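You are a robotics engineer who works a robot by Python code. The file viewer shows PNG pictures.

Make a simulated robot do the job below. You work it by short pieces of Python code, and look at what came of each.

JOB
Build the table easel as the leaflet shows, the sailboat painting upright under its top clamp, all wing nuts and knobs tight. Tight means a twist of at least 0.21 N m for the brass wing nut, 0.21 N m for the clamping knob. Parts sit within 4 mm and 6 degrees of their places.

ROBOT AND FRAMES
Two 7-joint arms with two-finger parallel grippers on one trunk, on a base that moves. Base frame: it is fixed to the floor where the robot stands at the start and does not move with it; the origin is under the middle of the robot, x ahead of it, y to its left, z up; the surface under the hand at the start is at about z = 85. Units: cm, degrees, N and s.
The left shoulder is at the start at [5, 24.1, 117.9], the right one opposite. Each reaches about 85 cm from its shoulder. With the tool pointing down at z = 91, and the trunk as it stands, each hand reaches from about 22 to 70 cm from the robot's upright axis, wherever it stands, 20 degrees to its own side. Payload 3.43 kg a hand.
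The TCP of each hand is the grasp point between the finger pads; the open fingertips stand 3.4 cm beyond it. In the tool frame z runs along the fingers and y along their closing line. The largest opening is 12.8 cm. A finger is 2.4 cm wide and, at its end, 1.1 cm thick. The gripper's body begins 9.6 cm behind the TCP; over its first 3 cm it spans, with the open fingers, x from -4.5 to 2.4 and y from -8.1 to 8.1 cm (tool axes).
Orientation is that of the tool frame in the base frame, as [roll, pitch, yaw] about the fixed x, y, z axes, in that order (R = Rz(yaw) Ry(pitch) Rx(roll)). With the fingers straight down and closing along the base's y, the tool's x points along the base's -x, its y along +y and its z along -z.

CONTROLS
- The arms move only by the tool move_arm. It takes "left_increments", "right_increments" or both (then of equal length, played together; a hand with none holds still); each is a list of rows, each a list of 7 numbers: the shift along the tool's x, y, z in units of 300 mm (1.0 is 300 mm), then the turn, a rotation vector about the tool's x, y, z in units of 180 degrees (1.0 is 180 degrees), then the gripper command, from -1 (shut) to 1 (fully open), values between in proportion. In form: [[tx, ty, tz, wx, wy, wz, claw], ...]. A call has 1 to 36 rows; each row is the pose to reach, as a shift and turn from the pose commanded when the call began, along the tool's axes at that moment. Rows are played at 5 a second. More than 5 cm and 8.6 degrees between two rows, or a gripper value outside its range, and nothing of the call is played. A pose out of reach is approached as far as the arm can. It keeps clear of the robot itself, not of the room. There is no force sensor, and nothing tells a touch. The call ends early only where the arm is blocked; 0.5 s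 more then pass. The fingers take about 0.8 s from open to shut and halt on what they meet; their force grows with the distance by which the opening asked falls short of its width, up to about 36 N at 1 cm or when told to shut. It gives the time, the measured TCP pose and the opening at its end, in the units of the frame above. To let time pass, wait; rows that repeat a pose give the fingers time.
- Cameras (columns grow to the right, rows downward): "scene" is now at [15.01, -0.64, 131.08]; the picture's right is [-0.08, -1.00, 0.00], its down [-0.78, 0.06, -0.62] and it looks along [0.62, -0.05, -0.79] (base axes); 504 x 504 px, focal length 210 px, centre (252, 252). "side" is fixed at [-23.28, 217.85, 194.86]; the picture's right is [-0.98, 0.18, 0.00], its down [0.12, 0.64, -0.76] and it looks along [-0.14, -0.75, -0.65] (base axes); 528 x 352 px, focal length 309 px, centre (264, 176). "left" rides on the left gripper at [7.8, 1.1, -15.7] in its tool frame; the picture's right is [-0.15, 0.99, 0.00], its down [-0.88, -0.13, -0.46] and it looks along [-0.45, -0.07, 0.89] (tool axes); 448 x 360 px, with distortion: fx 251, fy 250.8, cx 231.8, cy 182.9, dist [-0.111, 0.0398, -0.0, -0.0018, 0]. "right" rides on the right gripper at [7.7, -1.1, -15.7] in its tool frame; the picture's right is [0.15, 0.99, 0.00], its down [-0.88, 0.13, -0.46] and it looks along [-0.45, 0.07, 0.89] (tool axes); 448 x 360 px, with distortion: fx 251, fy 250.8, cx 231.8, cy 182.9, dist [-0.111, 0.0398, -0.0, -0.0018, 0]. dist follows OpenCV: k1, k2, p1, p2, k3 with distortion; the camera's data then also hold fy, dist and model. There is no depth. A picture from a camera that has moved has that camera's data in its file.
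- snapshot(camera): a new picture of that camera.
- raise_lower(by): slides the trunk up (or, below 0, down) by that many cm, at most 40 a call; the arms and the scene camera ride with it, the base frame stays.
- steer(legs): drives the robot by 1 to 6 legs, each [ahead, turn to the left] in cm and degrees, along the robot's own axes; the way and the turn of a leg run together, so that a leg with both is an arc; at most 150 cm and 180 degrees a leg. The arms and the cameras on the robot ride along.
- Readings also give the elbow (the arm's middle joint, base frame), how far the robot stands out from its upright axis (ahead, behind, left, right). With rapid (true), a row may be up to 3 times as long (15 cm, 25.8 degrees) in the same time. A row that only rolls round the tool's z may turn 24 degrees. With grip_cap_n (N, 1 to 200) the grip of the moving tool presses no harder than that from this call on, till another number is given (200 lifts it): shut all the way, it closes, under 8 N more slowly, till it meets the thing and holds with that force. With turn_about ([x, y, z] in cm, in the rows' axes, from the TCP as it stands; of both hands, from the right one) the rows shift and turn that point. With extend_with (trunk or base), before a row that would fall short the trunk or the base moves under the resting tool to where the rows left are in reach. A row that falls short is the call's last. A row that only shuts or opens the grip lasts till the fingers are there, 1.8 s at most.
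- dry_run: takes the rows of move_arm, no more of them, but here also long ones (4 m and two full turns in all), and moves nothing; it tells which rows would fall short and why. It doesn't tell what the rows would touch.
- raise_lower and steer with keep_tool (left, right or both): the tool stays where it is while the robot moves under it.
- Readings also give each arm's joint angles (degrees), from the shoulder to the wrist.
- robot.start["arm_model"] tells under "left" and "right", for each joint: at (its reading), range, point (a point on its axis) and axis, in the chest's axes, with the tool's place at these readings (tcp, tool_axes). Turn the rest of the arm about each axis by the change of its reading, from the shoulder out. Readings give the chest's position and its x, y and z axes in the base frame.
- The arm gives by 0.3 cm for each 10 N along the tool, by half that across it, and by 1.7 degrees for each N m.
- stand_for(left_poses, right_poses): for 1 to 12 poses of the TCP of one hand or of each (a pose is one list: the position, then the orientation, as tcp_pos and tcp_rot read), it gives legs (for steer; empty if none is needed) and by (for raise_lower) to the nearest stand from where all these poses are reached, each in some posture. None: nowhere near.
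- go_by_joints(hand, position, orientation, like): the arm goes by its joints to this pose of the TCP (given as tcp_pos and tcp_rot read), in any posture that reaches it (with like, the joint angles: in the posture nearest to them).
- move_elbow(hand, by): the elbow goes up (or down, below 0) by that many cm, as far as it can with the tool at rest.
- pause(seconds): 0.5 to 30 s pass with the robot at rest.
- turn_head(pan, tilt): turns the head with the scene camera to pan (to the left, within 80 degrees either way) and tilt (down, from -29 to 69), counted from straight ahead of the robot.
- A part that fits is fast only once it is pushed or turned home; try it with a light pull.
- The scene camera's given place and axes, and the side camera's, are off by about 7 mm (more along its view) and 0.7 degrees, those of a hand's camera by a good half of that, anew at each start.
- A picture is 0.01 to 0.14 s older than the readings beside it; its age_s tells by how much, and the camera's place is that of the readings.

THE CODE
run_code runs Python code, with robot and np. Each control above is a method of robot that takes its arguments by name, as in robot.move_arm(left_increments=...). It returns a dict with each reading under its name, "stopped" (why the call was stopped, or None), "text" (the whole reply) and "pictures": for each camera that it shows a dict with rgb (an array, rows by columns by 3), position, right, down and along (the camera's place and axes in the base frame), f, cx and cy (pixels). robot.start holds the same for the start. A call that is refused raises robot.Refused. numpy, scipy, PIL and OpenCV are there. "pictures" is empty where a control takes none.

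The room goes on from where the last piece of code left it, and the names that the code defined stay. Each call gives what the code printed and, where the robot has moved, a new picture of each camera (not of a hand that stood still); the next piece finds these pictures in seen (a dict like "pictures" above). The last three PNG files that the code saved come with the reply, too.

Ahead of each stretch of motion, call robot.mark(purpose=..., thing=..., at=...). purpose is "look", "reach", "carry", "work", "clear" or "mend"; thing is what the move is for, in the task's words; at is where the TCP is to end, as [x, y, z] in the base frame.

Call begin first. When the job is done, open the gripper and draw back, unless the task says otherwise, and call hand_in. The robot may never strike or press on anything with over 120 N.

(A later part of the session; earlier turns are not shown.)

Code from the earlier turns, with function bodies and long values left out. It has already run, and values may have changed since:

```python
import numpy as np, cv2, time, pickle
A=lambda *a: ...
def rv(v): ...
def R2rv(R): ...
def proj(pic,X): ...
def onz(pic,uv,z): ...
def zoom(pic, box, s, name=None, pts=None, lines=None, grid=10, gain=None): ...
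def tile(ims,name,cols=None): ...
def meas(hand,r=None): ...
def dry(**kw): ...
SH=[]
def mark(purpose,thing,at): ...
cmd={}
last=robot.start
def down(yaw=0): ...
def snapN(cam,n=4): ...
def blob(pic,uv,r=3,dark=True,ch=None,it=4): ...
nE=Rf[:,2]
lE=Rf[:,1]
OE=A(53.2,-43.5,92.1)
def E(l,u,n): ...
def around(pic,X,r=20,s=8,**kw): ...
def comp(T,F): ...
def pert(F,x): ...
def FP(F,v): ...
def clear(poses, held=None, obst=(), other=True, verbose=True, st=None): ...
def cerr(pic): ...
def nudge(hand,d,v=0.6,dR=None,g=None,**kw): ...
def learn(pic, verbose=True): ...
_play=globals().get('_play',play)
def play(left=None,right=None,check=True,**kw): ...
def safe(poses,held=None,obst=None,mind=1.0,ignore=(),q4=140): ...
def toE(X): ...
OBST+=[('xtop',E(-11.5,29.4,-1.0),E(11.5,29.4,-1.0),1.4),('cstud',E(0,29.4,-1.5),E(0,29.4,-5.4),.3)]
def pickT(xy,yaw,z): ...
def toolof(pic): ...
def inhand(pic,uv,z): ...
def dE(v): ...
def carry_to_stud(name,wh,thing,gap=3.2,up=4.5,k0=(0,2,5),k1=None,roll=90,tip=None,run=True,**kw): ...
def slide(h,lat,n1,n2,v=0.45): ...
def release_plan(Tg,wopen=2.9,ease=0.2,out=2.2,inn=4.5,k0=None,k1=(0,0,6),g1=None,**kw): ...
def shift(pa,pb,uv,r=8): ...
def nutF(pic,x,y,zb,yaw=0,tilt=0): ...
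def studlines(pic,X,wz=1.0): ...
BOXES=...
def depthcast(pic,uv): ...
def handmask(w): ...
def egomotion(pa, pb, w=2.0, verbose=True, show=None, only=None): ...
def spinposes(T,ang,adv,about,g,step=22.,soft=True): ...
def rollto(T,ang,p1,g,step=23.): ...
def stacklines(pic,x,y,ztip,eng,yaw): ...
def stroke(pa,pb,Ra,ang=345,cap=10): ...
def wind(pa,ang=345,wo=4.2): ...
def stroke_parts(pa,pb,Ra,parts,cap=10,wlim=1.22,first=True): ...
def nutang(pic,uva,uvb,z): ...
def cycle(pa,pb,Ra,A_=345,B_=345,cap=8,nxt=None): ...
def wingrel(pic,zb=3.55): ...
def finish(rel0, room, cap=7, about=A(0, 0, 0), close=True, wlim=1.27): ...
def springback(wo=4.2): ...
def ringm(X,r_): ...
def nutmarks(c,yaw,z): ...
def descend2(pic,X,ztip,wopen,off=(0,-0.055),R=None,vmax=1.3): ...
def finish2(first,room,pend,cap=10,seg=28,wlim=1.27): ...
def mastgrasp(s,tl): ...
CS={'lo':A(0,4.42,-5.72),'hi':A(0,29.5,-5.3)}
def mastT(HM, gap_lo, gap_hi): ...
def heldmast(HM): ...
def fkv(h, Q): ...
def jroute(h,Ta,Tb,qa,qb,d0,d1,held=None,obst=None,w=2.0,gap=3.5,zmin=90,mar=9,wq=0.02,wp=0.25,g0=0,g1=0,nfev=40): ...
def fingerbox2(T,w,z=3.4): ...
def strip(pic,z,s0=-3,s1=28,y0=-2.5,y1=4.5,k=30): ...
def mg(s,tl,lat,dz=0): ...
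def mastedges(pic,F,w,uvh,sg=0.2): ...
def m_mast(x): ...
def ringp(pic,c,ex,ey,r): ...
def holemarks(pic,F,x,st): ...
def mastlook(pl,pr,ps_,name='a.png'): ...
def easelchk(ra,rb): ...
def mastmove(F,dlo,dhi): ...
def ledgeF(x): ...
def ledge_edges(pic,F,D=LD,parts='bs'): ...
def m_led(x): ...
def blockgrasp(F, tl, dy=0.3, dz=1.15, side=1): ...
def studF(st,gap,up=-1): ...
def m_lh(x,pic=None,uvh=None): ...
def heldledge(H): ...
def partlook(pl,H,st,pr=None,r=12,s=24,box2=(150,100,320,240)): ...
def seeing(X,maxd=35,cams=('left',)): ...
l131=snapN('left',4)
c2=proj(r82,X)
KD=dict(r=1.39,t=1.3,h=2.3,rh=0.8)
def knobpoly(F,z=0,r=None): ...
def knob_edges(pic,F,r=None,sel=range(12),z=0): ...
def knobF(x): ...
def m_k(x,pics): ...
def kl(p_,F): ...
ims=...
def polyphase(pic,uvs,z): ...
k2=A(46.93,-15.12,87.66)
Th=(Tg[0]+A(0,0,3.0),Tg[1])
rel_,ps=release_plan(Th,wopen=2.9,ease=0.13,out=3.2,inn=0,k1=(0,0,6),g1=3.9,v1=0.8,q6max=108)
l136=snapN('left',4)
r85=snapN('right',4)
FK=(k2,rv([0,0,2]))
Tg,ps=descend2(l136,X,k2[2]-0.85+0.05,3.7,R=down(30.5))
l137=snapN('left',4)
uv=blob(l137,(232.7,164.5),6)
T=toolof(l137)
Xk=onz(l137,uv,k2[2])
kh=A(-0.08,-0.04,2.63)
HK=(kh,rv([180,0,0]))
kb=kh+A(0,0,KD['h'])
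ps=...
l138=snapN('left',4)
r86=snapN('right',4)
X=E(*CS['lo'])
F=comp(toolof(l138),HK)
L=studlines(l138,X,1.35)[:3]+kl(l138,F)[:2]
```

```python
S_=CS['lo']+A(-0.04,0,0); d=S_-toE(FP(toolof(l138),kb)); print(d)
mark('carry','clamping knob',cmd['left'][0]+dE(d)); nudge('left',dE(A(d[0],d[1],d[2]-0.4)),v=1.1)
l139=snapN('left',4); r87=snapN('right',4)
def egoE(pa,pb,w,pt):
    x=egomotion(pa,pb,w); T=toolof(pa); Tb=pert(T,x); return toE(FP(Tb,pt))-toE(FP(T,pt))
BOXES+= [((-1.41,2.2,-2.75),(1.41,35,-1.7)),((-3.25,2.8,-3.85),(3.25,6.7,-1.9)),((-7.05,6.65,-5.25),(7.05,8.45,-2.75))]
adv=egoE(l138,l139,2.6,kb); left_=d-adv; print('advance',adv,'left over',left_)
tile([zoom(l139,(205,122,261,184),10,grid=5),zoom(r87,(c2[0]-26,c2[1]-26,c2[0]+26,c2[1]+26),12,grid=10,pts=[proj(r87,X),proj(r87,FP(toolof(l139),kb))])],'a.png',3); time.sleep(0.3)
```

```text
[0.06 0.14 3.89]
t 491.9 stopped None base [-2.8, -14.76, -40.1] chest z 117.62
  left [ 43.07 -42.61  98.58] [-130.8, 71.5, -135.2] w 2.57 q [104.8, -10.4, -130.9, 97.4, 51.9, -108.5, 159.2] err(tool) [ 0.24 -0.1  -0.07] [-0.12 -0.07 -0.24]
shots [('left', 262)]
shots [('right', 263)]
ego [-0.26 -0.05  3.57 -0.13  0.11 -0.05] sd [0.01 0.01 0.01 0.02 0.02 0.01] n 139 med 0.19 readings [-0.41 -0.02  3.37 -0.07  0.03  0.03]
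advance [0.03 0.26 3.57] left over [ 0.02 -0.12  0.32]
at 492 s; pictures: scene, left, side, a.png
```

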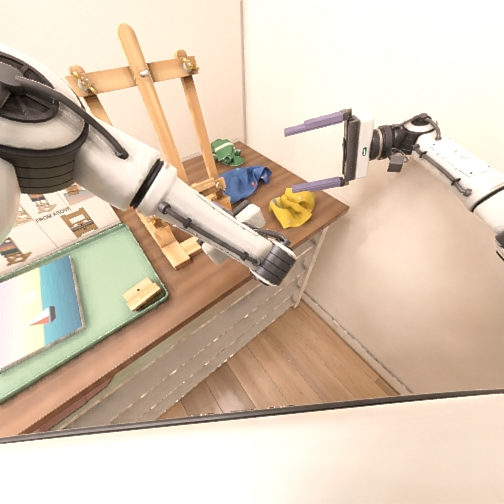

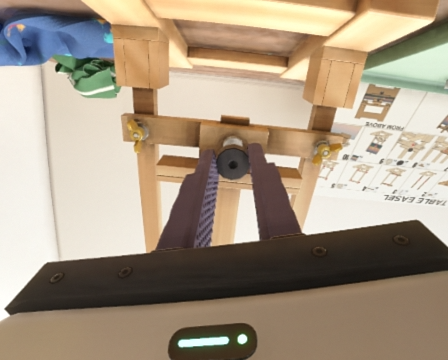

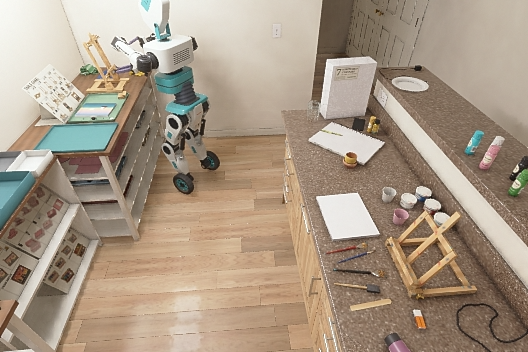

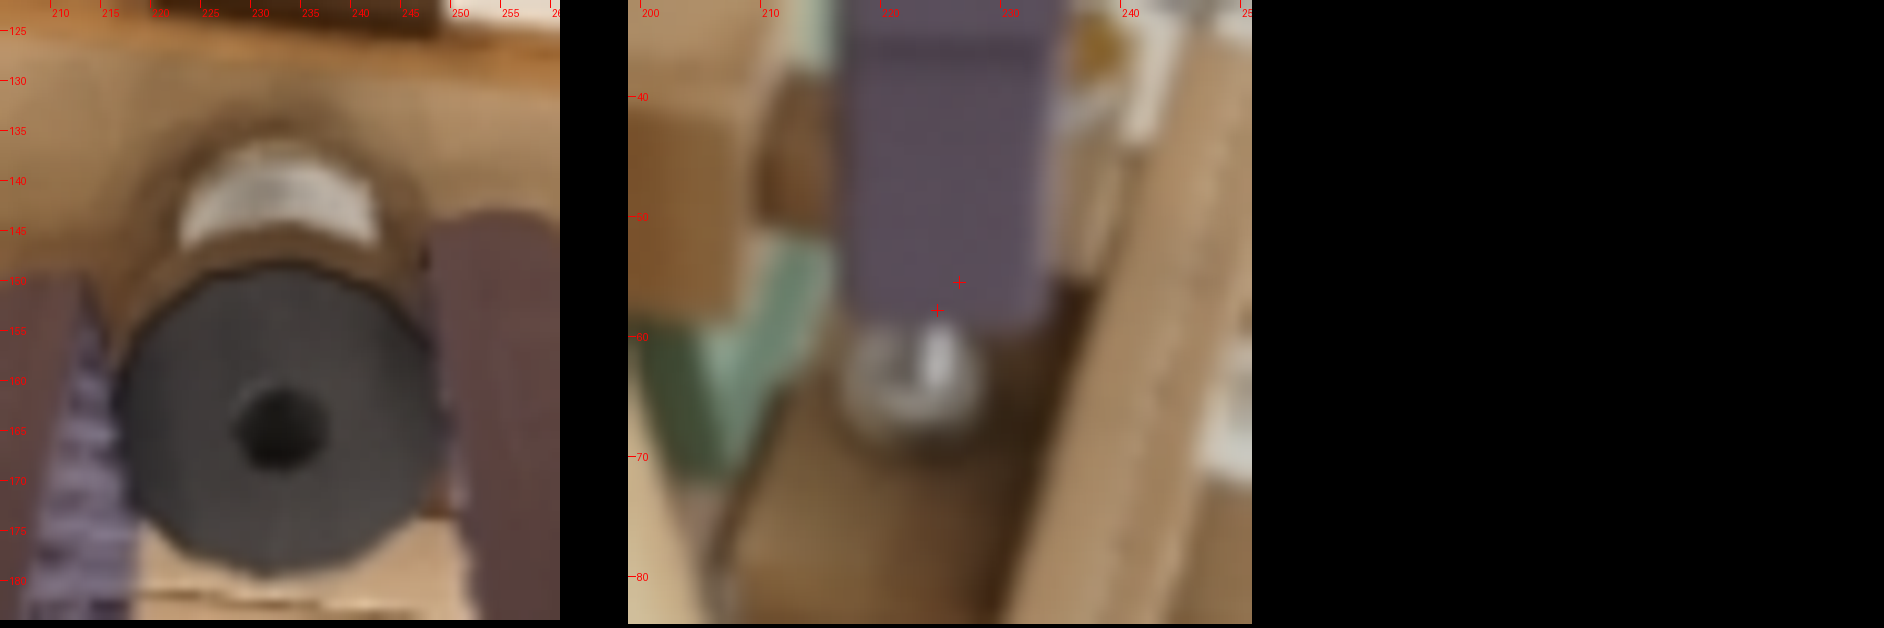

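```python
mark('work','clamping knob',cmd['left'][0]+1.0*nE)
play(left=slide('left',(0.02,-0.11),0.08,0.68,v=0.3),check=False)
l140=snapN('left',4); a1=egoE(l139,l140,2.6,kb); print('advance',a1,'past tip',a1[2]-left_[2])
l141=l140; a2=np.zeros(3)
if a1[2]>0.56:
    nudge('left',dE(A(0,0,0.32)),v=0.3)
    l141=snapN('left',4); a2=egoE(l140,l141,2.6,kb); print('advance',a2,'past tip',a1[2]+a2[2]-left_[2])
X=FP(toolof(l141),kb)+dE(left_-a1-a2)
tile([zoom(l141,(205,128,261,184),10,grid=5),zoom(l141,(205,128,261,184),10,grid=5,lines=studlines(l141,X,1.35)[2:]+kl(l141,comp(toolof(l141),HK))[:2])],'a.png',3); time.sleep(0.3)
```

```text
t 493.3 stopped None base [-2.79, -14.76, -40.1] chest z 117.62
  left [ 43.77 -42.57  98.33] [-130.8, 71.5, -135.3] w 2.57 q [104.5, -9.9, -131.5, 97.0, 51.1, -107.7, 159.0] err(tool) [ 0.21 -0.01 -0.02] [-0.02 -0.05 -0.22]
shots [('left', 264)]
ego [0.13 0.07 0.7  0.04 0.04 0.03] sd [0.   0.01 0.01 0.01 0.01 0.01] n 149 med 0.10 readings [ 0.25  0.1   0.86  0.1   0.12 -0.02]
advance [ 0.03 -0.15  0.7 ] past tip 0.38144565601335234
t 494.2 stopped None base [-2.79, -14.76, -40.1] chest z 117.62
  left [ 44.12 -42.63  98.38] [-130.8, 71.4, -135.3] w 2.57 q [104.5, -9.6, -131.6, 96.7, 50.9, -107.4, 158.7] err(tool) [ 0.1  -0.06 -0.  ] [-0.02  0.02 -0.29]
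shots [('left', 265)]
ego [-0.03 -0.05  0.33 -0.07  0.01 -0.  ] sd [0.   0.   0.01 0.01 0.01 0.01] n 150 med 0.07 readings [-0.05 -0.02  0.24 -0.1  -0.04 -0.04]
advance [-0.03  0.04  0.33] past tip 0.7072549381020021
at 495 s; pictures: scene, left, side, a.png
```

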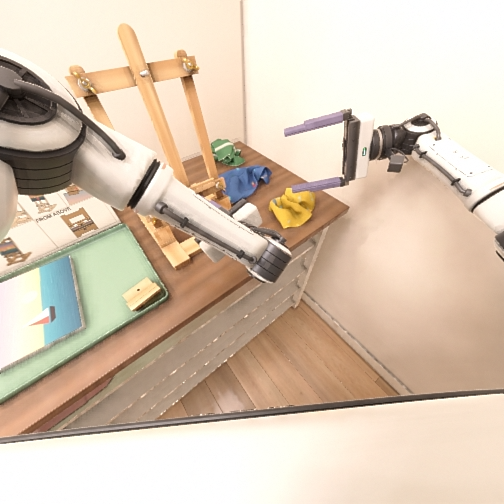

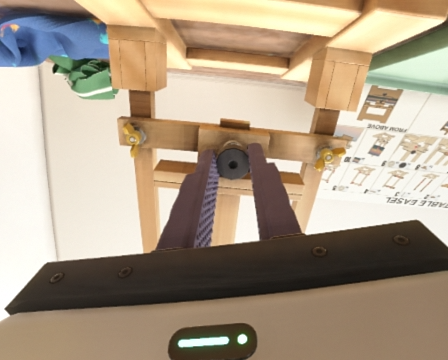

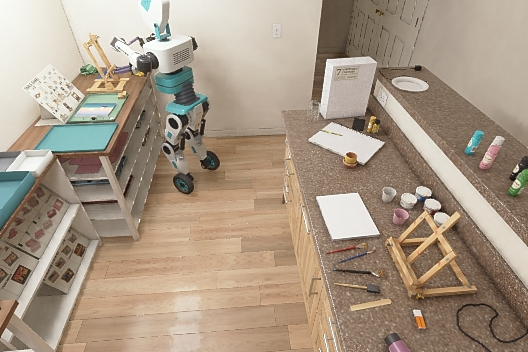

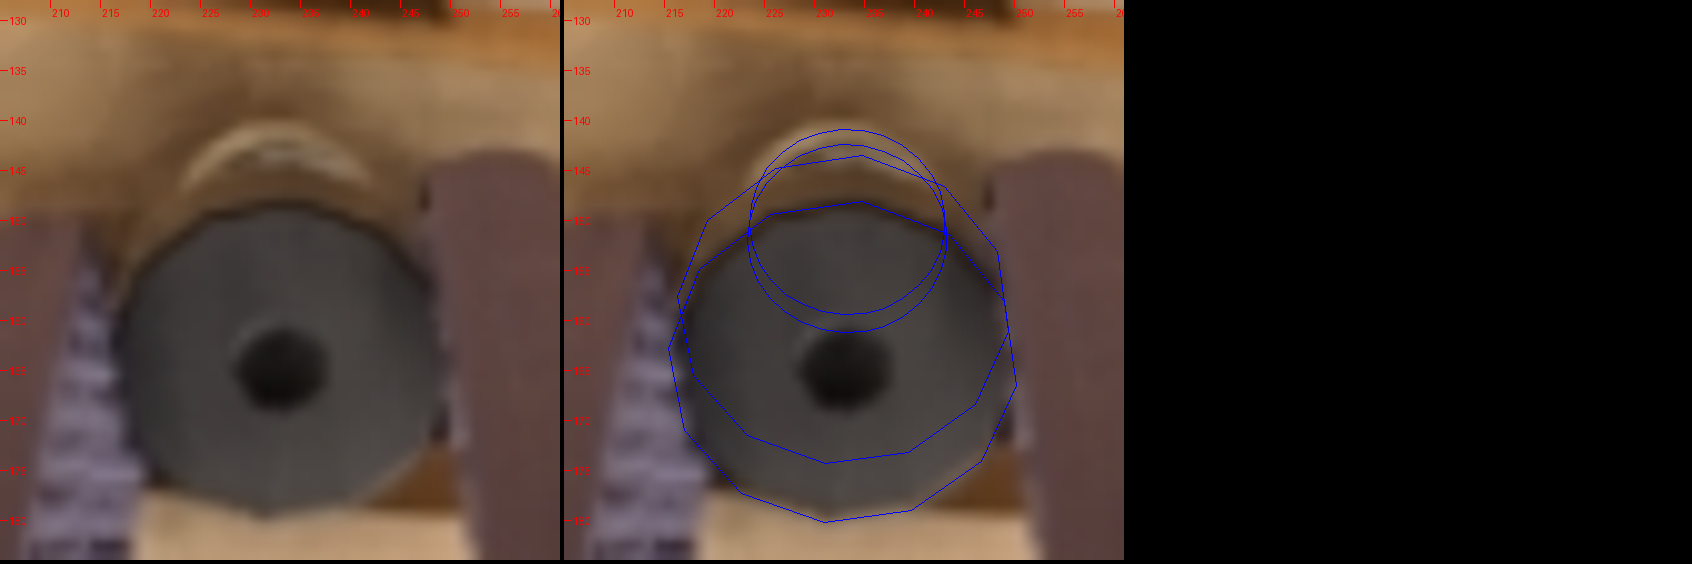

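```python
nudge('left',dE(A(0,0,0.36)),v=0.3)
l142=snapN('left',4); a3=egoE(l141,l142,2.6,kb); print('advance',a3,'past tip',a1[2]+a2[2]+a3[2]-left_[2]); print(shift(l141,l142,(232.9,164.9),7))
T=cmd['left']; ab=A(kh[0],kh[1],0)
for ang in (330,340,345,350):
    print(ang,dry(left=spinposes(T,ang,0.1,ab,0))[:150])
w=clear({'left':spinposes(T,345,0.1,ab,4)},None,OBST)
```

```text
t 495.7 stopped None base [-2.8, -14.76, -40.1] chest z 117.62
  left [ 44.27 -42.71  98.42] [-131.2, 71.6, -135.5] w 2.57 q [104.4, -9.4, -131.7, 96.4, 50.8, -107.1, 158.4] err(tool) [ 0.04 -0.14 -0.22] [-0.23 -0.06 -0.1 ]
shots [('left', 266)]
ego [-0.   -0.05  0.19 -0.16  0.01  0.03] sd [0.   0.   0.   0.01 0.01 0.01] n 150 med 0.04 readings [-0.   -0.03  0.18 -0.12 -0.01  0.06]
advance [-0.03  0.01  0.19] past tip 0.8971619728692835
[0.02 0.08]
330 every row is in reach
340 left hand would fall short: row 17 (row 17: the arm would meet the robot's body; short by 0.0 cm and 3.0 degrees; another posture of the arm reaches t
345 left hand would fall short: row 17 (row 17: the arm would meet the robot's body; short by 0.1 cm and 8.0 degrees; another posture of the arm reaches t
350 left hand would fall short: row 17 (row 17: the arm would meet the robot's body; short by 0.0 cm and 13.0 degrees; another posture of the arm reaches 
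rows 17 ik {'left': 2.02} closest [((0.4, 13), ('left', 'finger', 'shelf')), ((1.2, 1), ('left', 'finger', 'cstud')), ((2.2, 13), ('left', 'finger', 'mast')), ((3.2, 8), ('left', 'finger', 'xlow')), ((4.8, 0), ('left', 'finger', 'nutLL')), ((5.2, 9), ('left', 'finger', 'nutLR'))]
   left q end [ 117.  -21. -145.  101.   64.  -92. -170.] min [ 106.  -21. -145.   96.   52. -105. -170.] max [ 117.  -10. -133.  101.   66.  -92.  149.]
at 496 s; pictures: scene, side
```

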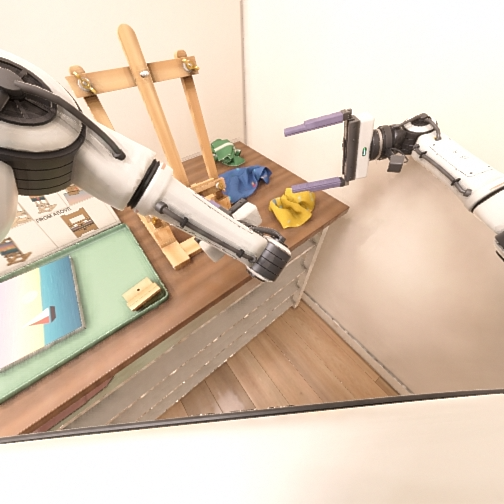

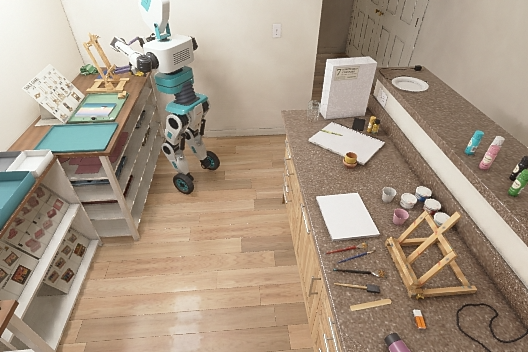

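```python
mark('work','clamping knob',cmd['left'][0]+0.3*nE)
Ra=cmd['left'][1]; C0=FP(cmd['left'],ab)   # a point on the knob's axis, level with the TCP
def kpose(C,R): return C-R@ab,R
def kstroke(C,Cb,R,ang,g):
    ps=spinposes(kpose(C,R),ang,0,ab,g,23.); n=len(ps); out=[]; acc=0; Rp=R
    for p_,R_,g_ in ps:
        acc+=np.linalg.norm(R2rv(Rp.T@R_)); Rp=R_; out.append((p_+(Cb-C)*acc/abs(ang),R_,g_))
    return out
def kinfo(r,tag):
    lag=R2rv(cmd['left'][1].T@meas('left')[1]); print(tag,'w',r['left_gripper_width'],'q',r['left_joint angles'],'lag',lag.round(2),'err',toE(meas('left')[0])-toE(cmd['left'][0]),'t',r['clock'],r['stopped'])
C1=C0+0.02*nE
r=_play(left=kstroke(C0,C1,Ra,330,0),grip_cap_n=14,show=False); kinfo(r,'stroke')
l143=snapN('left',3)
if not r['stopped']:
    T=cmd['left']; Trel=(T[0]-0.08*nE,T[1]); r=_play(left=[(Trel[0],Trel[1],3.9)],show=False)
    l144=snapN('left',3); x=egomotion(l143,l144,3.9)
    tile([zoom(p_,(205,128,261,190),9,grid=5) for p_ in (l142,l143,l144)],'a.png',3); time.sleep(0.3)
```

```text
stroke w 2.54 q [111.1, -16.0, -139.2, 96.6, 60.0, -98.7, -166.0] lag [0.14 0.19 0.15] err [-0.08 -0.01 -0.11] t 500.2 None
shots [('left', 267)]
shots [('left', 268)]
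ego [-0.1   0.07  0.03 -0.23 -0.25 -0.42] sd [0.   0.   0.01 0.01 0.01 0.01] n 91 med 0.06 readings [-0.27  0.04 -0.06 -0.29 -0.36 -0.43]
at 501 s; pictures: scene, left, side, a.png
```

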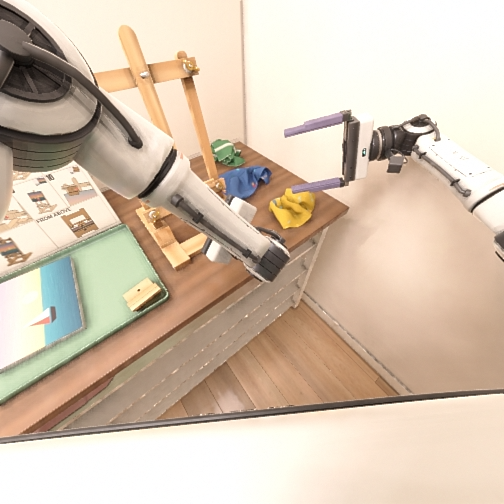

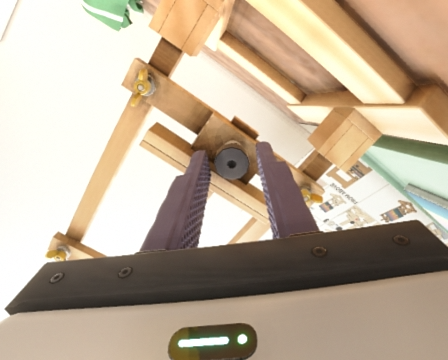

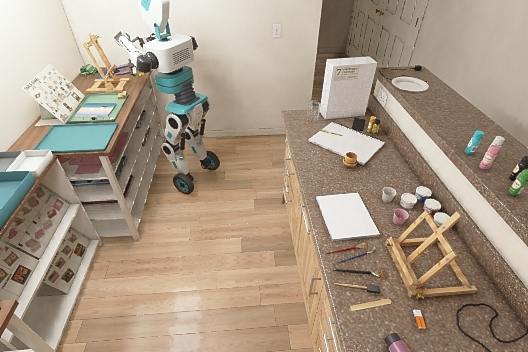

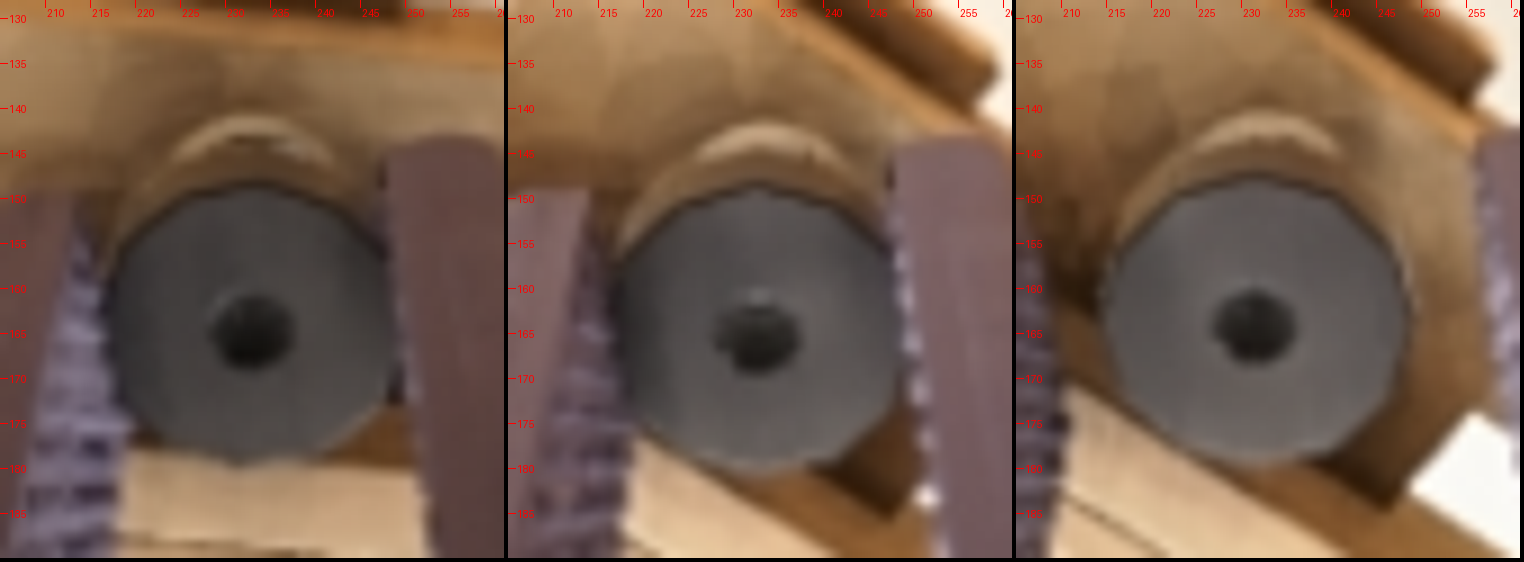

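```python
def kwind(Cto,ang=330,wo=3.9,opened=False):
    T=cmd['left']; C=FP(T,ab)
    ps=([] if opened else [(T[0],T[1],wo)])+kstroke(C,Cto,T[1],-ang,wo)
    r=_play(left=ps,show=False)
    if r['stopped'] or r['left_elbow'][2]<100: raise RuntimeError(r['text'])
    return r
def kcentre(pic,z=2.63):
    uv=blob(pic,(232.5,164.5),6); v=inhand(pic,uv,z); d=toolof(pic)[1]@A(v[0]-ab[0],v[1]-ab[1],0); print('  knob px',uv,'off (E)',toE(OE+d)); return d
def kturn(Cb,ang=330,cap=14,C=None):
    T=cmd['left']; C=FP(T,ab) if C is None else C; P=kpose(C,T[1])
    r=_play(left=[(P[0],P[1],0)]+kstroke(C,Cb,T[1],ang,0),grip_cap_n=cap,show=False); kinfo(r,'stroke')
    if r['stopped']: raise RuntimeError(r['text'])
    return r
dB=kcentre(l144); CB=FP(cmd['left'],ab)+0.7*dB; CA=C0-0.08*nE
kwind(CA,opened=True); l145=snapN('left',3); dA=kcentre(l145); CA=CA+0.7*dA
pics=[l145]
for k in range(2):
    CB=CB+0.09*nE; kturn(CB,C=CA); pics.append(snapN('left',3))
    if last['left_gripper_width']>2.68: break
    CA=CA+0.09*nE; kwind(CA); pics.append(snapN('left',3)); dA=kcentre(pics[-1]); CA=CA+0.5*dA
tile([zoom(p_,(205,128,261,190),6,grid=5) for p_ in pics],'a.png',5); time.sleep(0.3)
```

```text
knob px [231.56 164.75] off (E) [-0.08  0.07  0.  ]
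shots [('left', 269)]
  knob px [232.33 165.49] off (E) [-0.04  0.07 -0.  ]
stroke w 2.7 q [110.6, -15.8, -139.1, 96.4, 59.6, -99.1, -166.1] lag [-0.    0.11 -0.08] err [-0.18 -0.    0.  ] t 510.5 None
shots [('left', 270)]
at 511 s; pictures: scene, left, side, a.png
```

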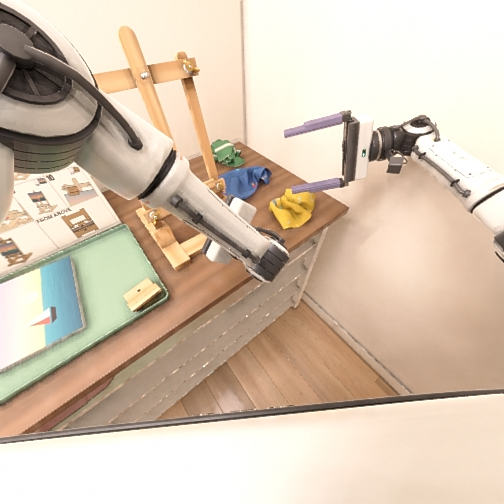

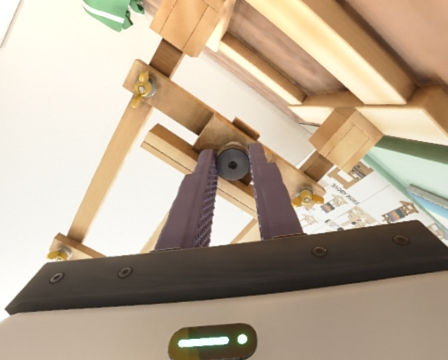

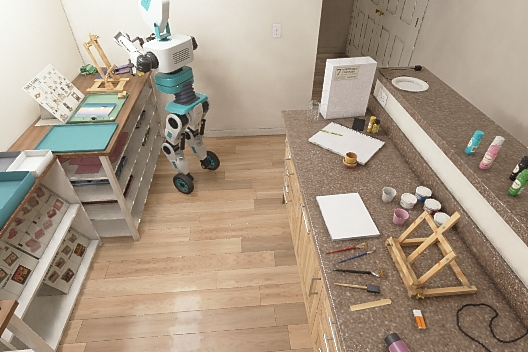

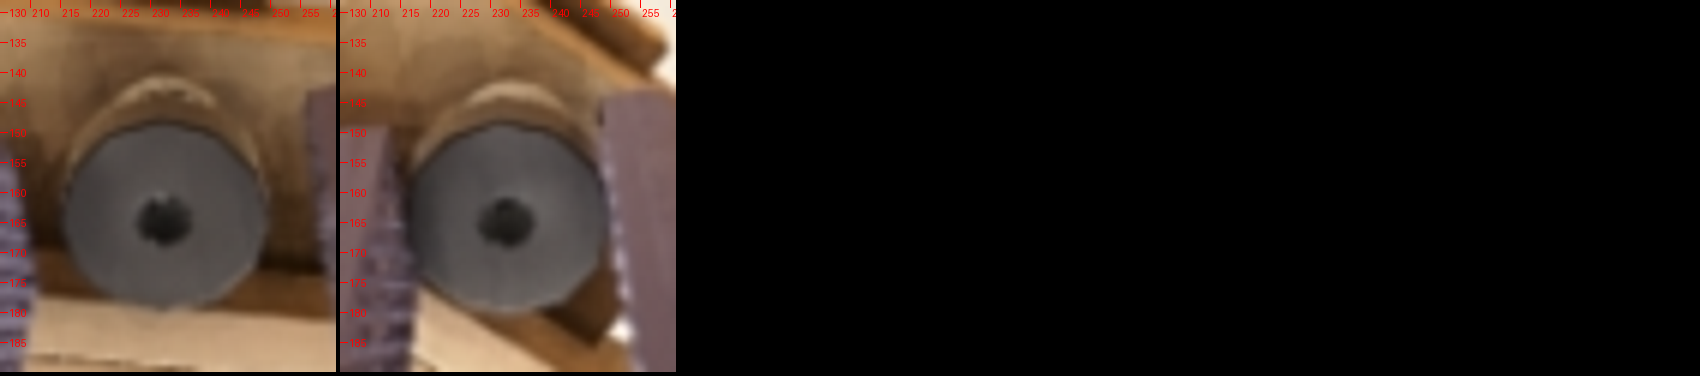

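```python
def klag(): return R2rv(cmd['left'][1].T@meas('left')[1])[2]
for k in range(2):
    CA=CA+0.09*nE; kwind(CA); pics.append(snapN('left',3)); dA=kcentre(pics[-1]); CA=CA+0.5*dA
    CB=CB+0.09*nE-0.03*lE; kturn(CB,C=CA,cap=12); pics.append(snapN('left',3))
    if klag()<-0.45: break
tile([zoom(p_,(205,128,261,190),6,grid=5) for p_ in pics[-5:]],'a.png',5); time.sleep(0.3)
```

```text
shots [('left', 271)]
  knob px [231.88 165.21] off (E) [-0.08  0.05  0.  ]
stroke w 2.73 q [110.8, -15.7, -139.1, 96.3, 59.6, -98.9, -166.6] lag [-0.03  0.06  0.32] err [-0.14  0.    0.11] t 520.3 None
shots [('left', 272)]
shots [('left', 273)]
  knob px [233.22 164.57] off (E) [ 0.03 -0.01  0.  ]
stroke w 2.54 q [109.8, -15.1, -138.6, 95.8, 58.8, -99.6, -166.9] lag [-0.14 -0.08  0.06] err [ 0.   -0.03 -0.07] t 529.4 None
shots [('left', 274)]
at 529 s; pictures: scene, side, a.png
```

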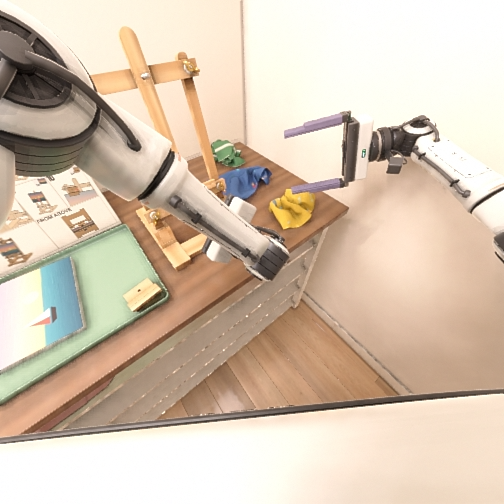

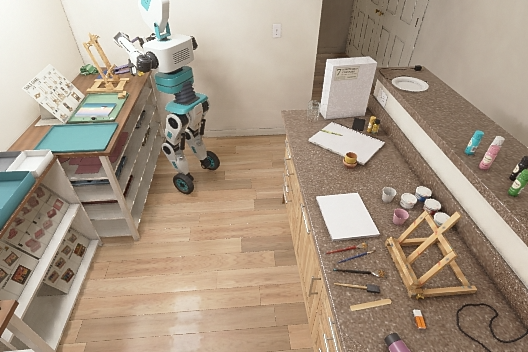

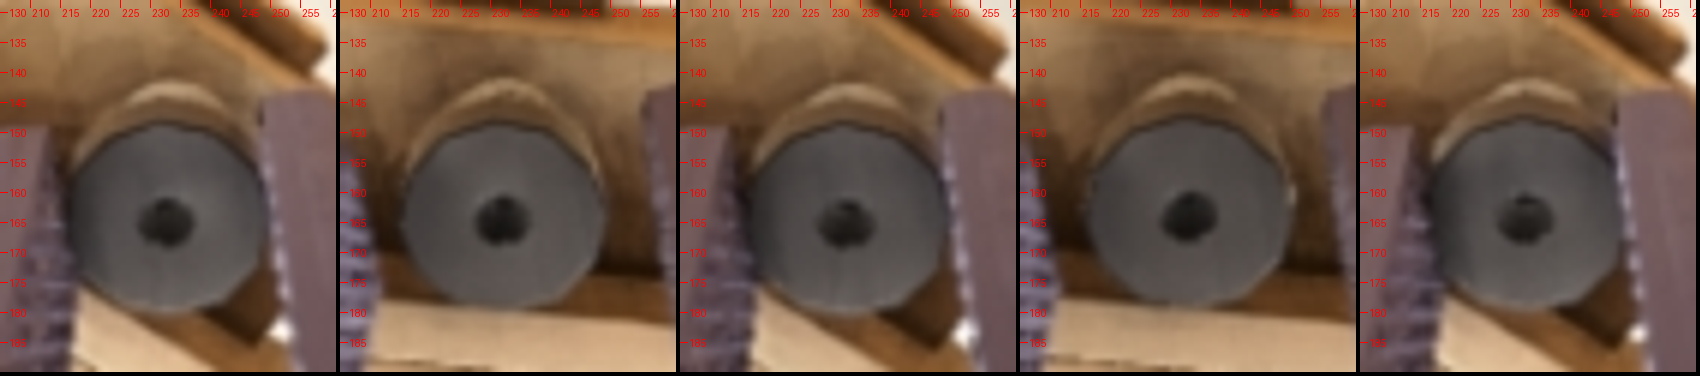

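```python
def kfinish(C,Cb,first,room=330,seg=30,cap=16,lim=-0.55):
    T=cmd['left']; P=kpose(C,T[1]); _play(left=[(P[0],P[1],0)],grip_cap_n=cap,show=False); done=0; print('  closed w',last['left_gripper_width'],'lag %.2f'%klag())
    while done<room-1:
        a=min(room-done,first if done==0 else seg); R=cmd['left'][1]
        Ca=C+(Cb-C)*done/330; done+=a; Cn=C+(Cb-C)*done/330
        ps=kstroke(Ca,Cn,R,a,0) if a>46 else [(*kpose(Ca+(Cn-Ca)*s,R@rv([0,0,a*s])),0) for s in(0.5,1)]
        r=_play(left=ps,grip_cap_n=cap,show=False); lg=klag()
        print('  turned %.0f w %.2f lag %.2f t %.1f'%(done,r['left_gripper_width'],lg,r['clock']),r['stopped'])
        if r['stopped'] or lg<lim: return True,done
    return False,done
CA=CA+0.09*nE; kwind(CA); pics.append(snapN('left',3)); dA=kcentre(pics[-1]); CA=CA+0.5*dA; CB=CB+0.07*nE
ok,done=kfinish(CA,CB,90,seg=40)
l146=snapN('left',3)
tile([zoom(p_,(205,128,261,190),9,grid=5) for p_ in (pics[-1],l146)],'a.png',5); time.sleep(0.3)
```

```text
shots [('left', 275)]
  knob px [231.15 163.75] off (E) [-0.15 -0.07  0.  ]
  closed w 2.72 lag 0.25
  turned 90 w 2.69 lag -0.08 t 536.4 None
  turned 130 w 2.52 lag 0.14 t 537.6 None
  turned 170 w 2.59 lag -0.40 t 538.4 None
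  turned 210 w 2.60 lag 0.15 t 540.0 None
  turned 250 w 2.71 lag 0.07 t 541.3 None
  turned 290 w 2.74 lag 0.06 t 542.6 None
  turned 330 w 2.74 lag -0.16 t 544.0 None
shots [('left', 276)]
at 544 s; pictures: scene, side
```

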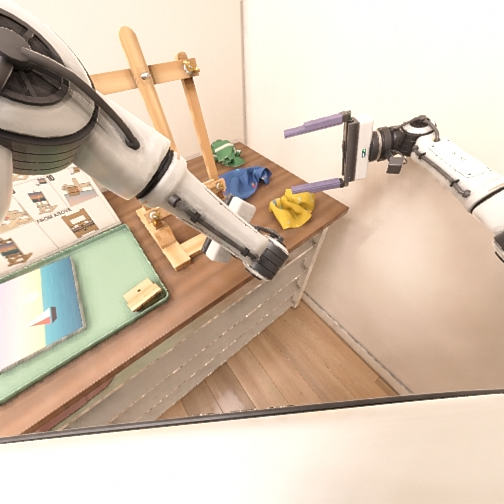

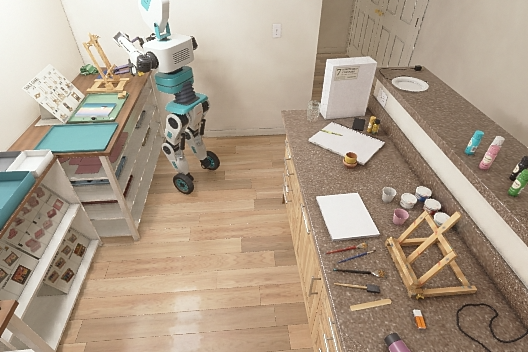

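```python
def kphase(pic,show=None):
    T=toolof(pic); uv=blob(pic,(232.5,164.5),6); c=FP(T,inhand(pic,uv,2.63)); an=np.radians(np.arange(-100,100,2.0)); an=np.r_[np.radians(np.arange(-55,56,2.)),np.radians(np.arange(125,236,2.))]
    img=pic['rgb'].astype(np.float32); rr=np.arange(1.15,1.65,0.01); out=[]
    for a in an:
        X=c+rr[:,None]*(np.cos(a)*T[1][:,0]+np.sin(a)*T[1][:,1]); u=proj(pic,X)-0.5
        pr=cv2.remap(img,u[None,:,0].astype(np.float32),u[None,:,1].astype(np.float32),cv2.INTER_CUBIC)[0]; g=pr[:,0]-pr[:,2]; g=np.abs(g[6:]-g[:-6]); w=np.maximum(g-0.6*g.max(),0); out.append((w*rr[3:-3]).sum()/w.sum())
    out=np.array(out); n=len(an)//2; res=np.r_[out[:n]-np.polyval(np.polyfit(an[:n],out[:n],2),an[:n]),out[n:]-np.polyval(np.polyfit(an[n:],out[n:],2),an[n:])]
    z=(res*np.exp(12j*an)).mean()*2; return round((np.degrees(np.angle(z))/12-15+15)%30-15,1),round(abs(z),3)
seq=[l142,l143,l144]+pics+[l146]
for p_ in seq: print(p_['id'],p_['read']['left_gripper_width'],p_['read']['left_joint angles'][6],kphase(p_))
ims=[zoom(p_,(210,134,256,186),10,grid=5,gain=1.5) for p_ in (l142,l143,pics[-2],pics[-1],l146)]
tile(ims[:1]+ims[3:4]+ims[1:3]+ims[4:],'a.png',3); time.sleep(0.5)
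```

```text
266 2.57 158.4 (np.float64(-4.4), np.float64(0.006))
267 2.54 -166.0 (np.float64(-6.7), np.float64(0.014))
268 3.91 -165.8 (np.float64(-5.2), np.float64(0.013))
269 3.91 149.1 (np.float64(-6.6), np.float64(0.011))
270 2.7 -166.1 (np.float64(-5.4), np.float64(0.008))
271 3.91 149.0 (np.float64(-8.8), np.float64(0.016))
272 2.73 -166.6 (np.float64(-5.3), np.float64(0.013))
273 3.92 148.5 (np.float64(-7.7), np.float64(0.015))
274 2.54 -166.9 (np.float64(-4.6), np.float64(0.008))
275 3.96 148.4 (np.float64(-7.5), np.float64(0.016))
276 2.74 -166.7 (np.float64(3.7), np.float64(0.022))
Traceback (most recent call last):
  File "code249", line 11, in <module>
    ims=[zoom(p_,(210,134,256,186),10,grid=5,gain=1.5) for p_ in (l142,l143,pics[-2],pics[-1],l146)]
         ~~~~^^^^^^^^^^^^^^^^^^^^^^^^^^^^^^^^^^^^^^^^^
TypeError: 'float' object is not subscriptable
at 544 s; pictures: none, as the robot has not moved
```

```python
ims=[zoom(p_,(210,134,256,186),10,grid=5) for p_ in (l142,l143,pics[-2],pics[-1],l146)]
tile(ims[:1]+ims[3:4]+ims[1:3]+ims[4:],'a.png',3); time.sleep(0.5)
r88=snapN('right',4); print('TR',shift(r87,r88,(370,156),8),'LR',shift(r87,r88,(210,119),8),'foot',shift(r87,r88,(120,70),10))
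tile([zoom(r87,(170,10,290,130),7,grid=10),zoom(r88,(170,10,290,130),7,grid=10)],'b.png',2); time.sleep(0.5)
```

```text
shots [('right', 277)]
TR [ 0.41 -0.04] LR [0.12 0.18] foot [-0.39  0.03]
at 544 s; pictures: a.png, b.png
```

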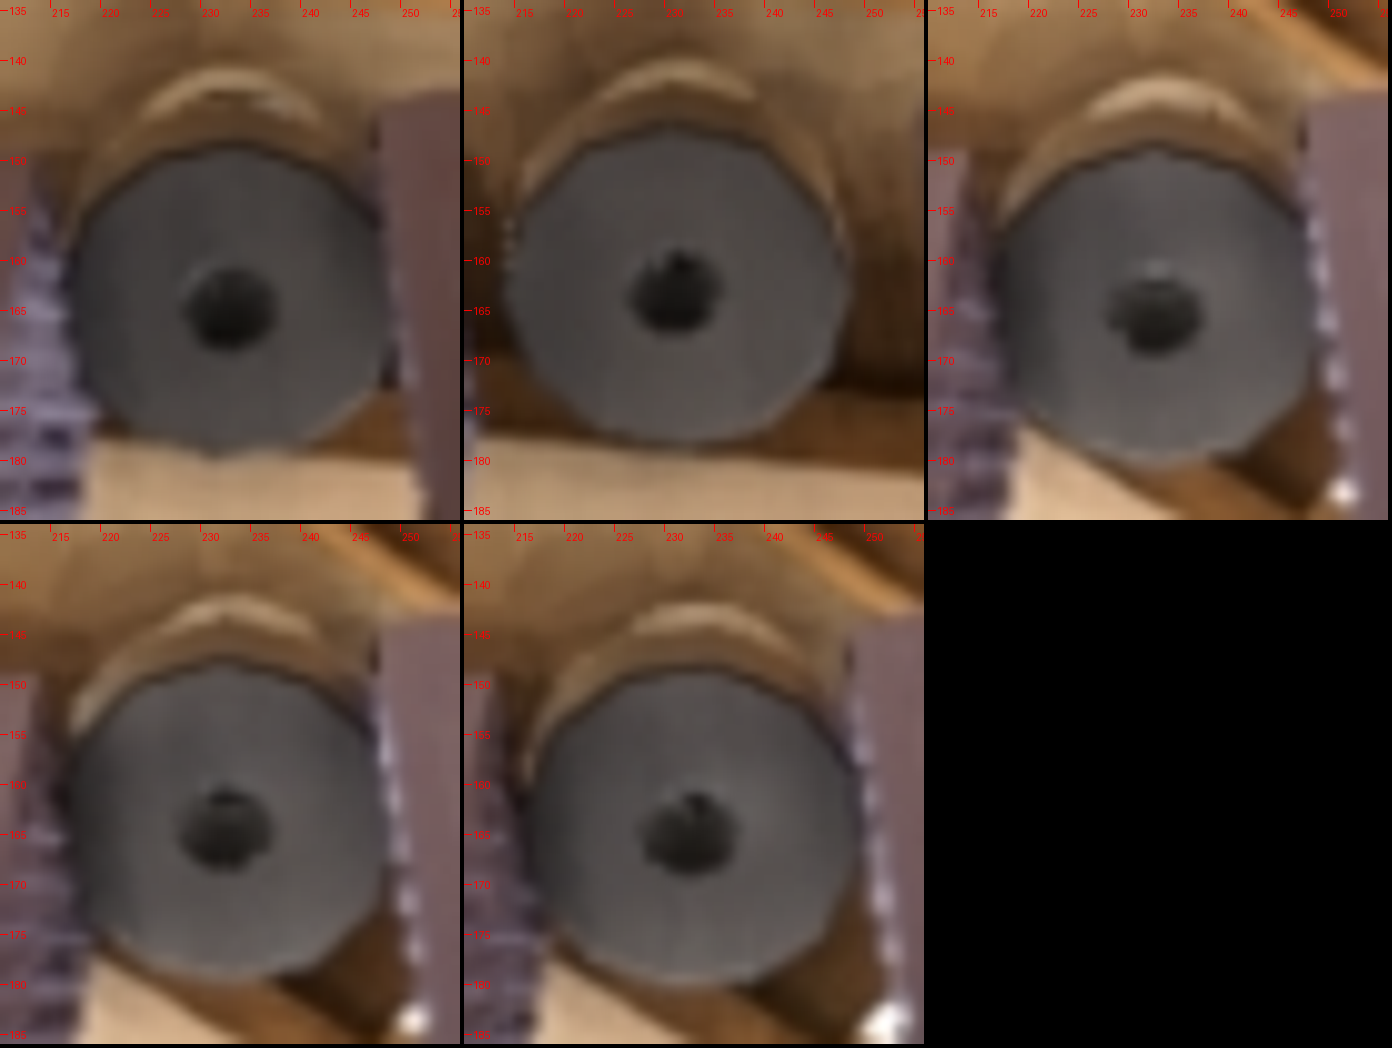

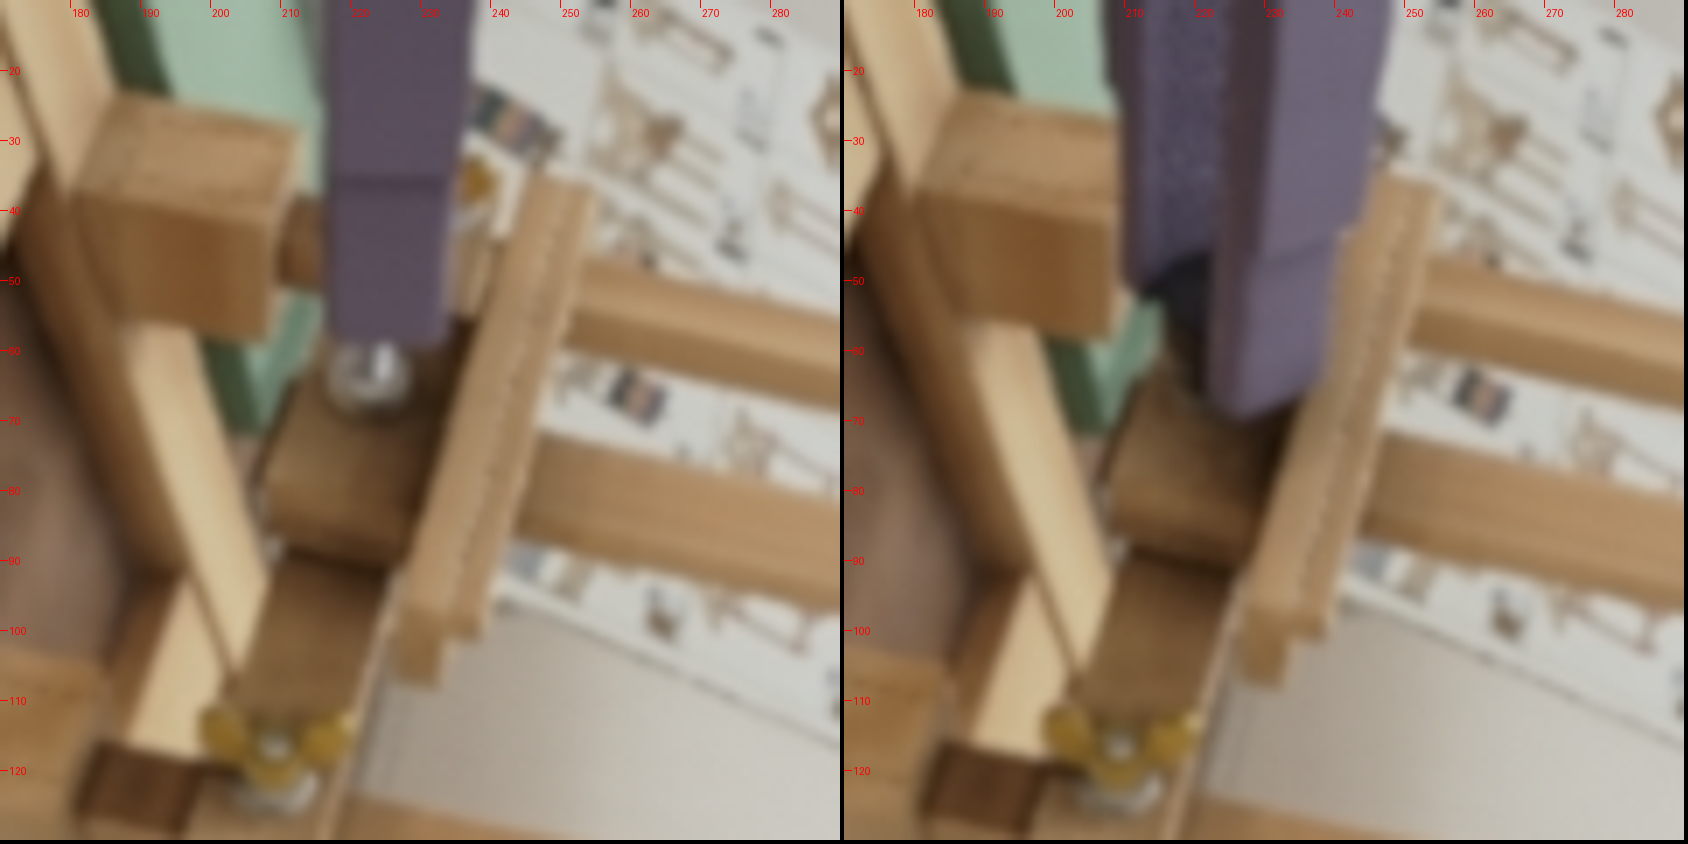

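```python
a_,b2=springback(3.9); print(kphase(b2)); dB=kcentre(b2)
Cm=FP(cmd['left'],ab)+0.5*dB
kwind(Cm,ang=111,opened=True); l147=snapN('left',3); print(kphase(l147)); dA=kcentre(l147)
```

```text
shots [('left', 278)]
shots [('left', 279)]
ego [ 0.01  0.01  0.    0.15 -0.32 -0.01] sd [0.   0.   0.01 0.01 0.01 0.01] n 97 med 0.08 readings [-0.03 -0.01 -0.06  0.19 -0.47  0.12]
twist about -0.01 N m
(np.float64(2.4), np.float64(0.019))
  knob px [232.61 165.4 ] off (E) [ 0.02  0.06 -0.  ]
shots [('left', 280)]
(np.float64(-8.4), np.float64(0.015))
  knob px [232.96 167.34] off (E) [ 0.12 -0.2  -0.  ]
at 547 s; pictures: scene, left, side
```

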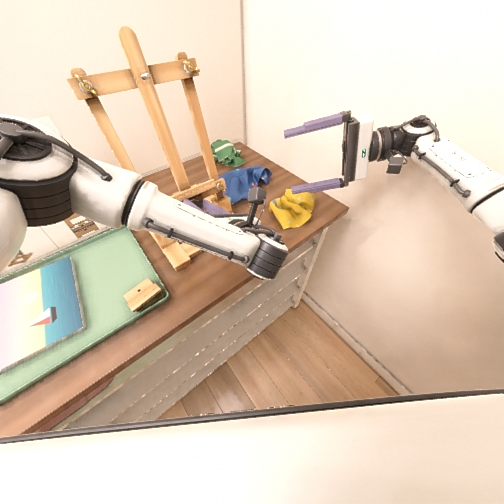

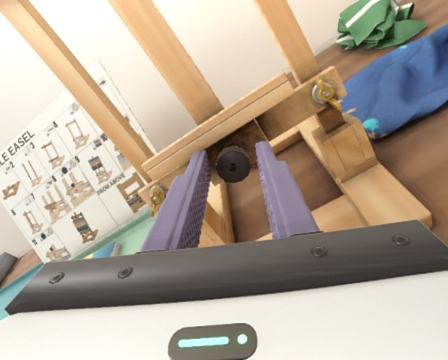

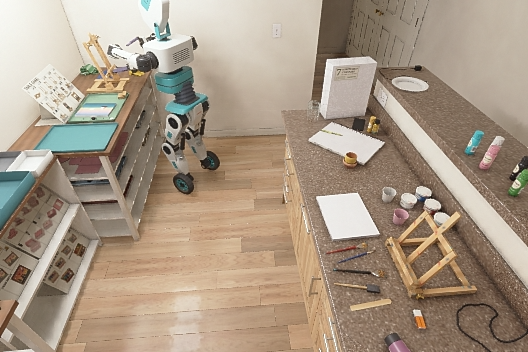

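```python
def kfirm(C,room,seg=20,cap=30,lim=-0.55,adv=0.0003):
    T=cmd['left']; P=kpose(C,T[1]); _play(left=[(P[0],P[1],0)],grip_cap_n=cap,show=False); done=0
    p0=snapN('left',2); ph0=kphase(p0)[0]; print('  closed w',last['left_gripper_width'],'lag %.2f'%klag(),'cam lag %.2f'%cerr(p0)[1][2],ph0); out=[p0]
    while done<room-1:
        a=min(room-done,seg); R=cmd['left'][1]; done+=a; Cn=C+adv*done*nE
        r=_play(left=[(*kpose(Cn,R@rv([0,0,a*s])),0) for s in(0.5,1)],grip_cap_n=cap,show=False); lg=klag(); p1=snapN('left',2); out.append(p1); l2=cerr(p1)[1][2]; ph=kphase(p1)
        print('  turned %.0f w %.2f lag %.2f cam lag %.2f'%(done,r['left_gripper_width'],lg,l2),ph,r['clock'],r['stopped'])
        if r['stopped'] or (lg+l2)/2<lim or abs((ph[0]-ph0+15)%30-15)>6: return True,done,out
    return False,done,out
ok,done,pf=kfirm(Cm+0.7*dA,110,cap=200)
tile([zoom(p_,(210,134,256,186),7,grid=5) for p_ in pf],'a.png',4); time.sleep(0.5)
```

```text
shots [('left', 281)]
  closed w 2.51 lag 0.07 cam lag 0.15 -11.5
shots [('left', 282)]
  turned 20 w 2.51 lag -0.97 cam lag -1.02 (np.float64(12.9), np.float64(0.005)) 548.2 None
at 548 s; pictures: scene, left, side, a.png
```

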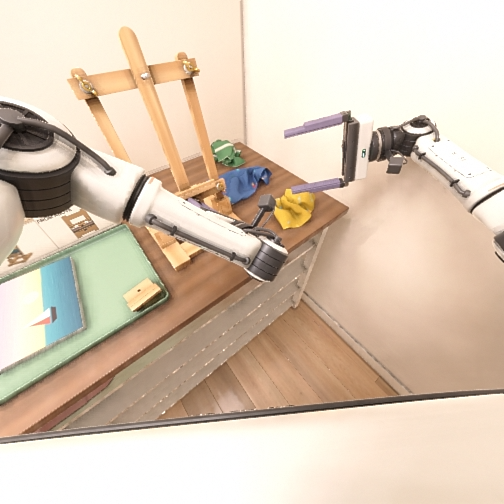

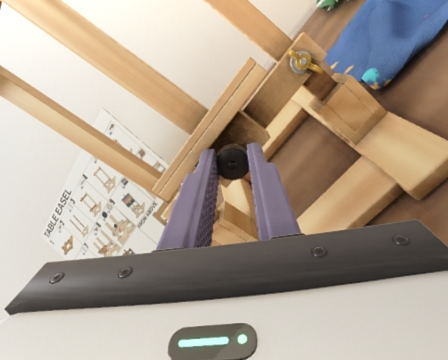

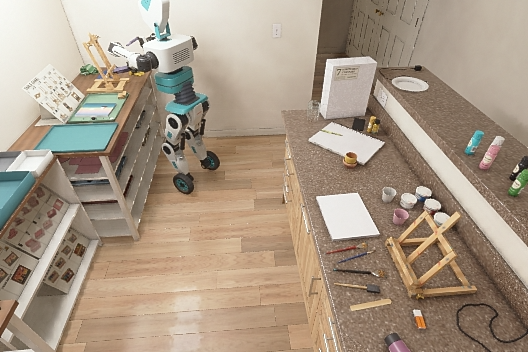

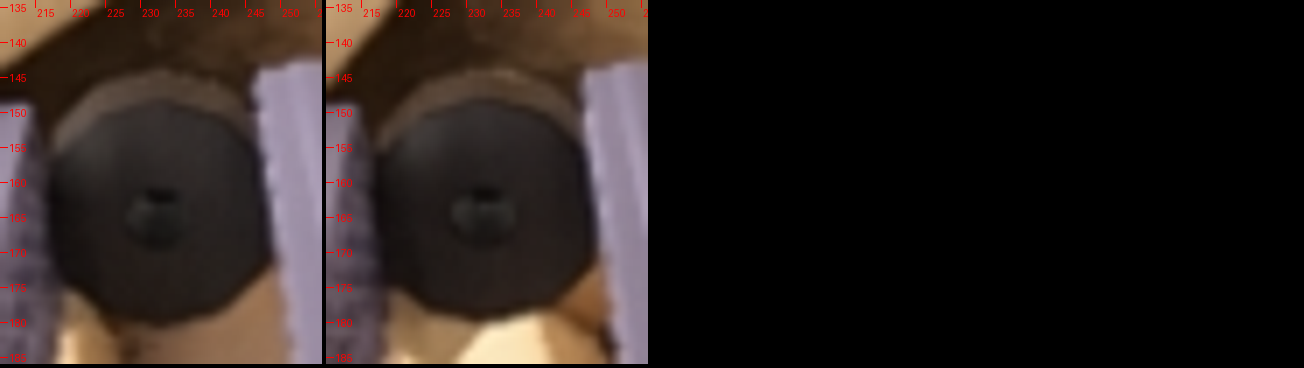

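```python
mark('clear','clamping knob',cmd['left'][0])
a_,l148=springback(4.2)
pc=A(57,-1,87)
V=seeing(pc,60)+seeing(A(47,8,87),40)+seeing(A(68,6,87),40)
print(sorted({v[0] for v in V}))
```

```text
shots [('left', 283)]
shots [('left', 284)]
ego [-0.06 -0.03  0.04 -0.04 -0.34  0.98] sd [0.01 0.01 0.01 0.01 0.02 0.01] n 112 med 0.08 readings [-0.12 -0.06  0.02  0.09 -0.39  0.97]
twist about 0.57 N m
[2, 4, 13, 15, 16, 17, 37, 39, 41, 51, 53, 122, 125, 179, 180, 195, 196, 246, 257]
at 549 s; pictures: scene, left, side
```

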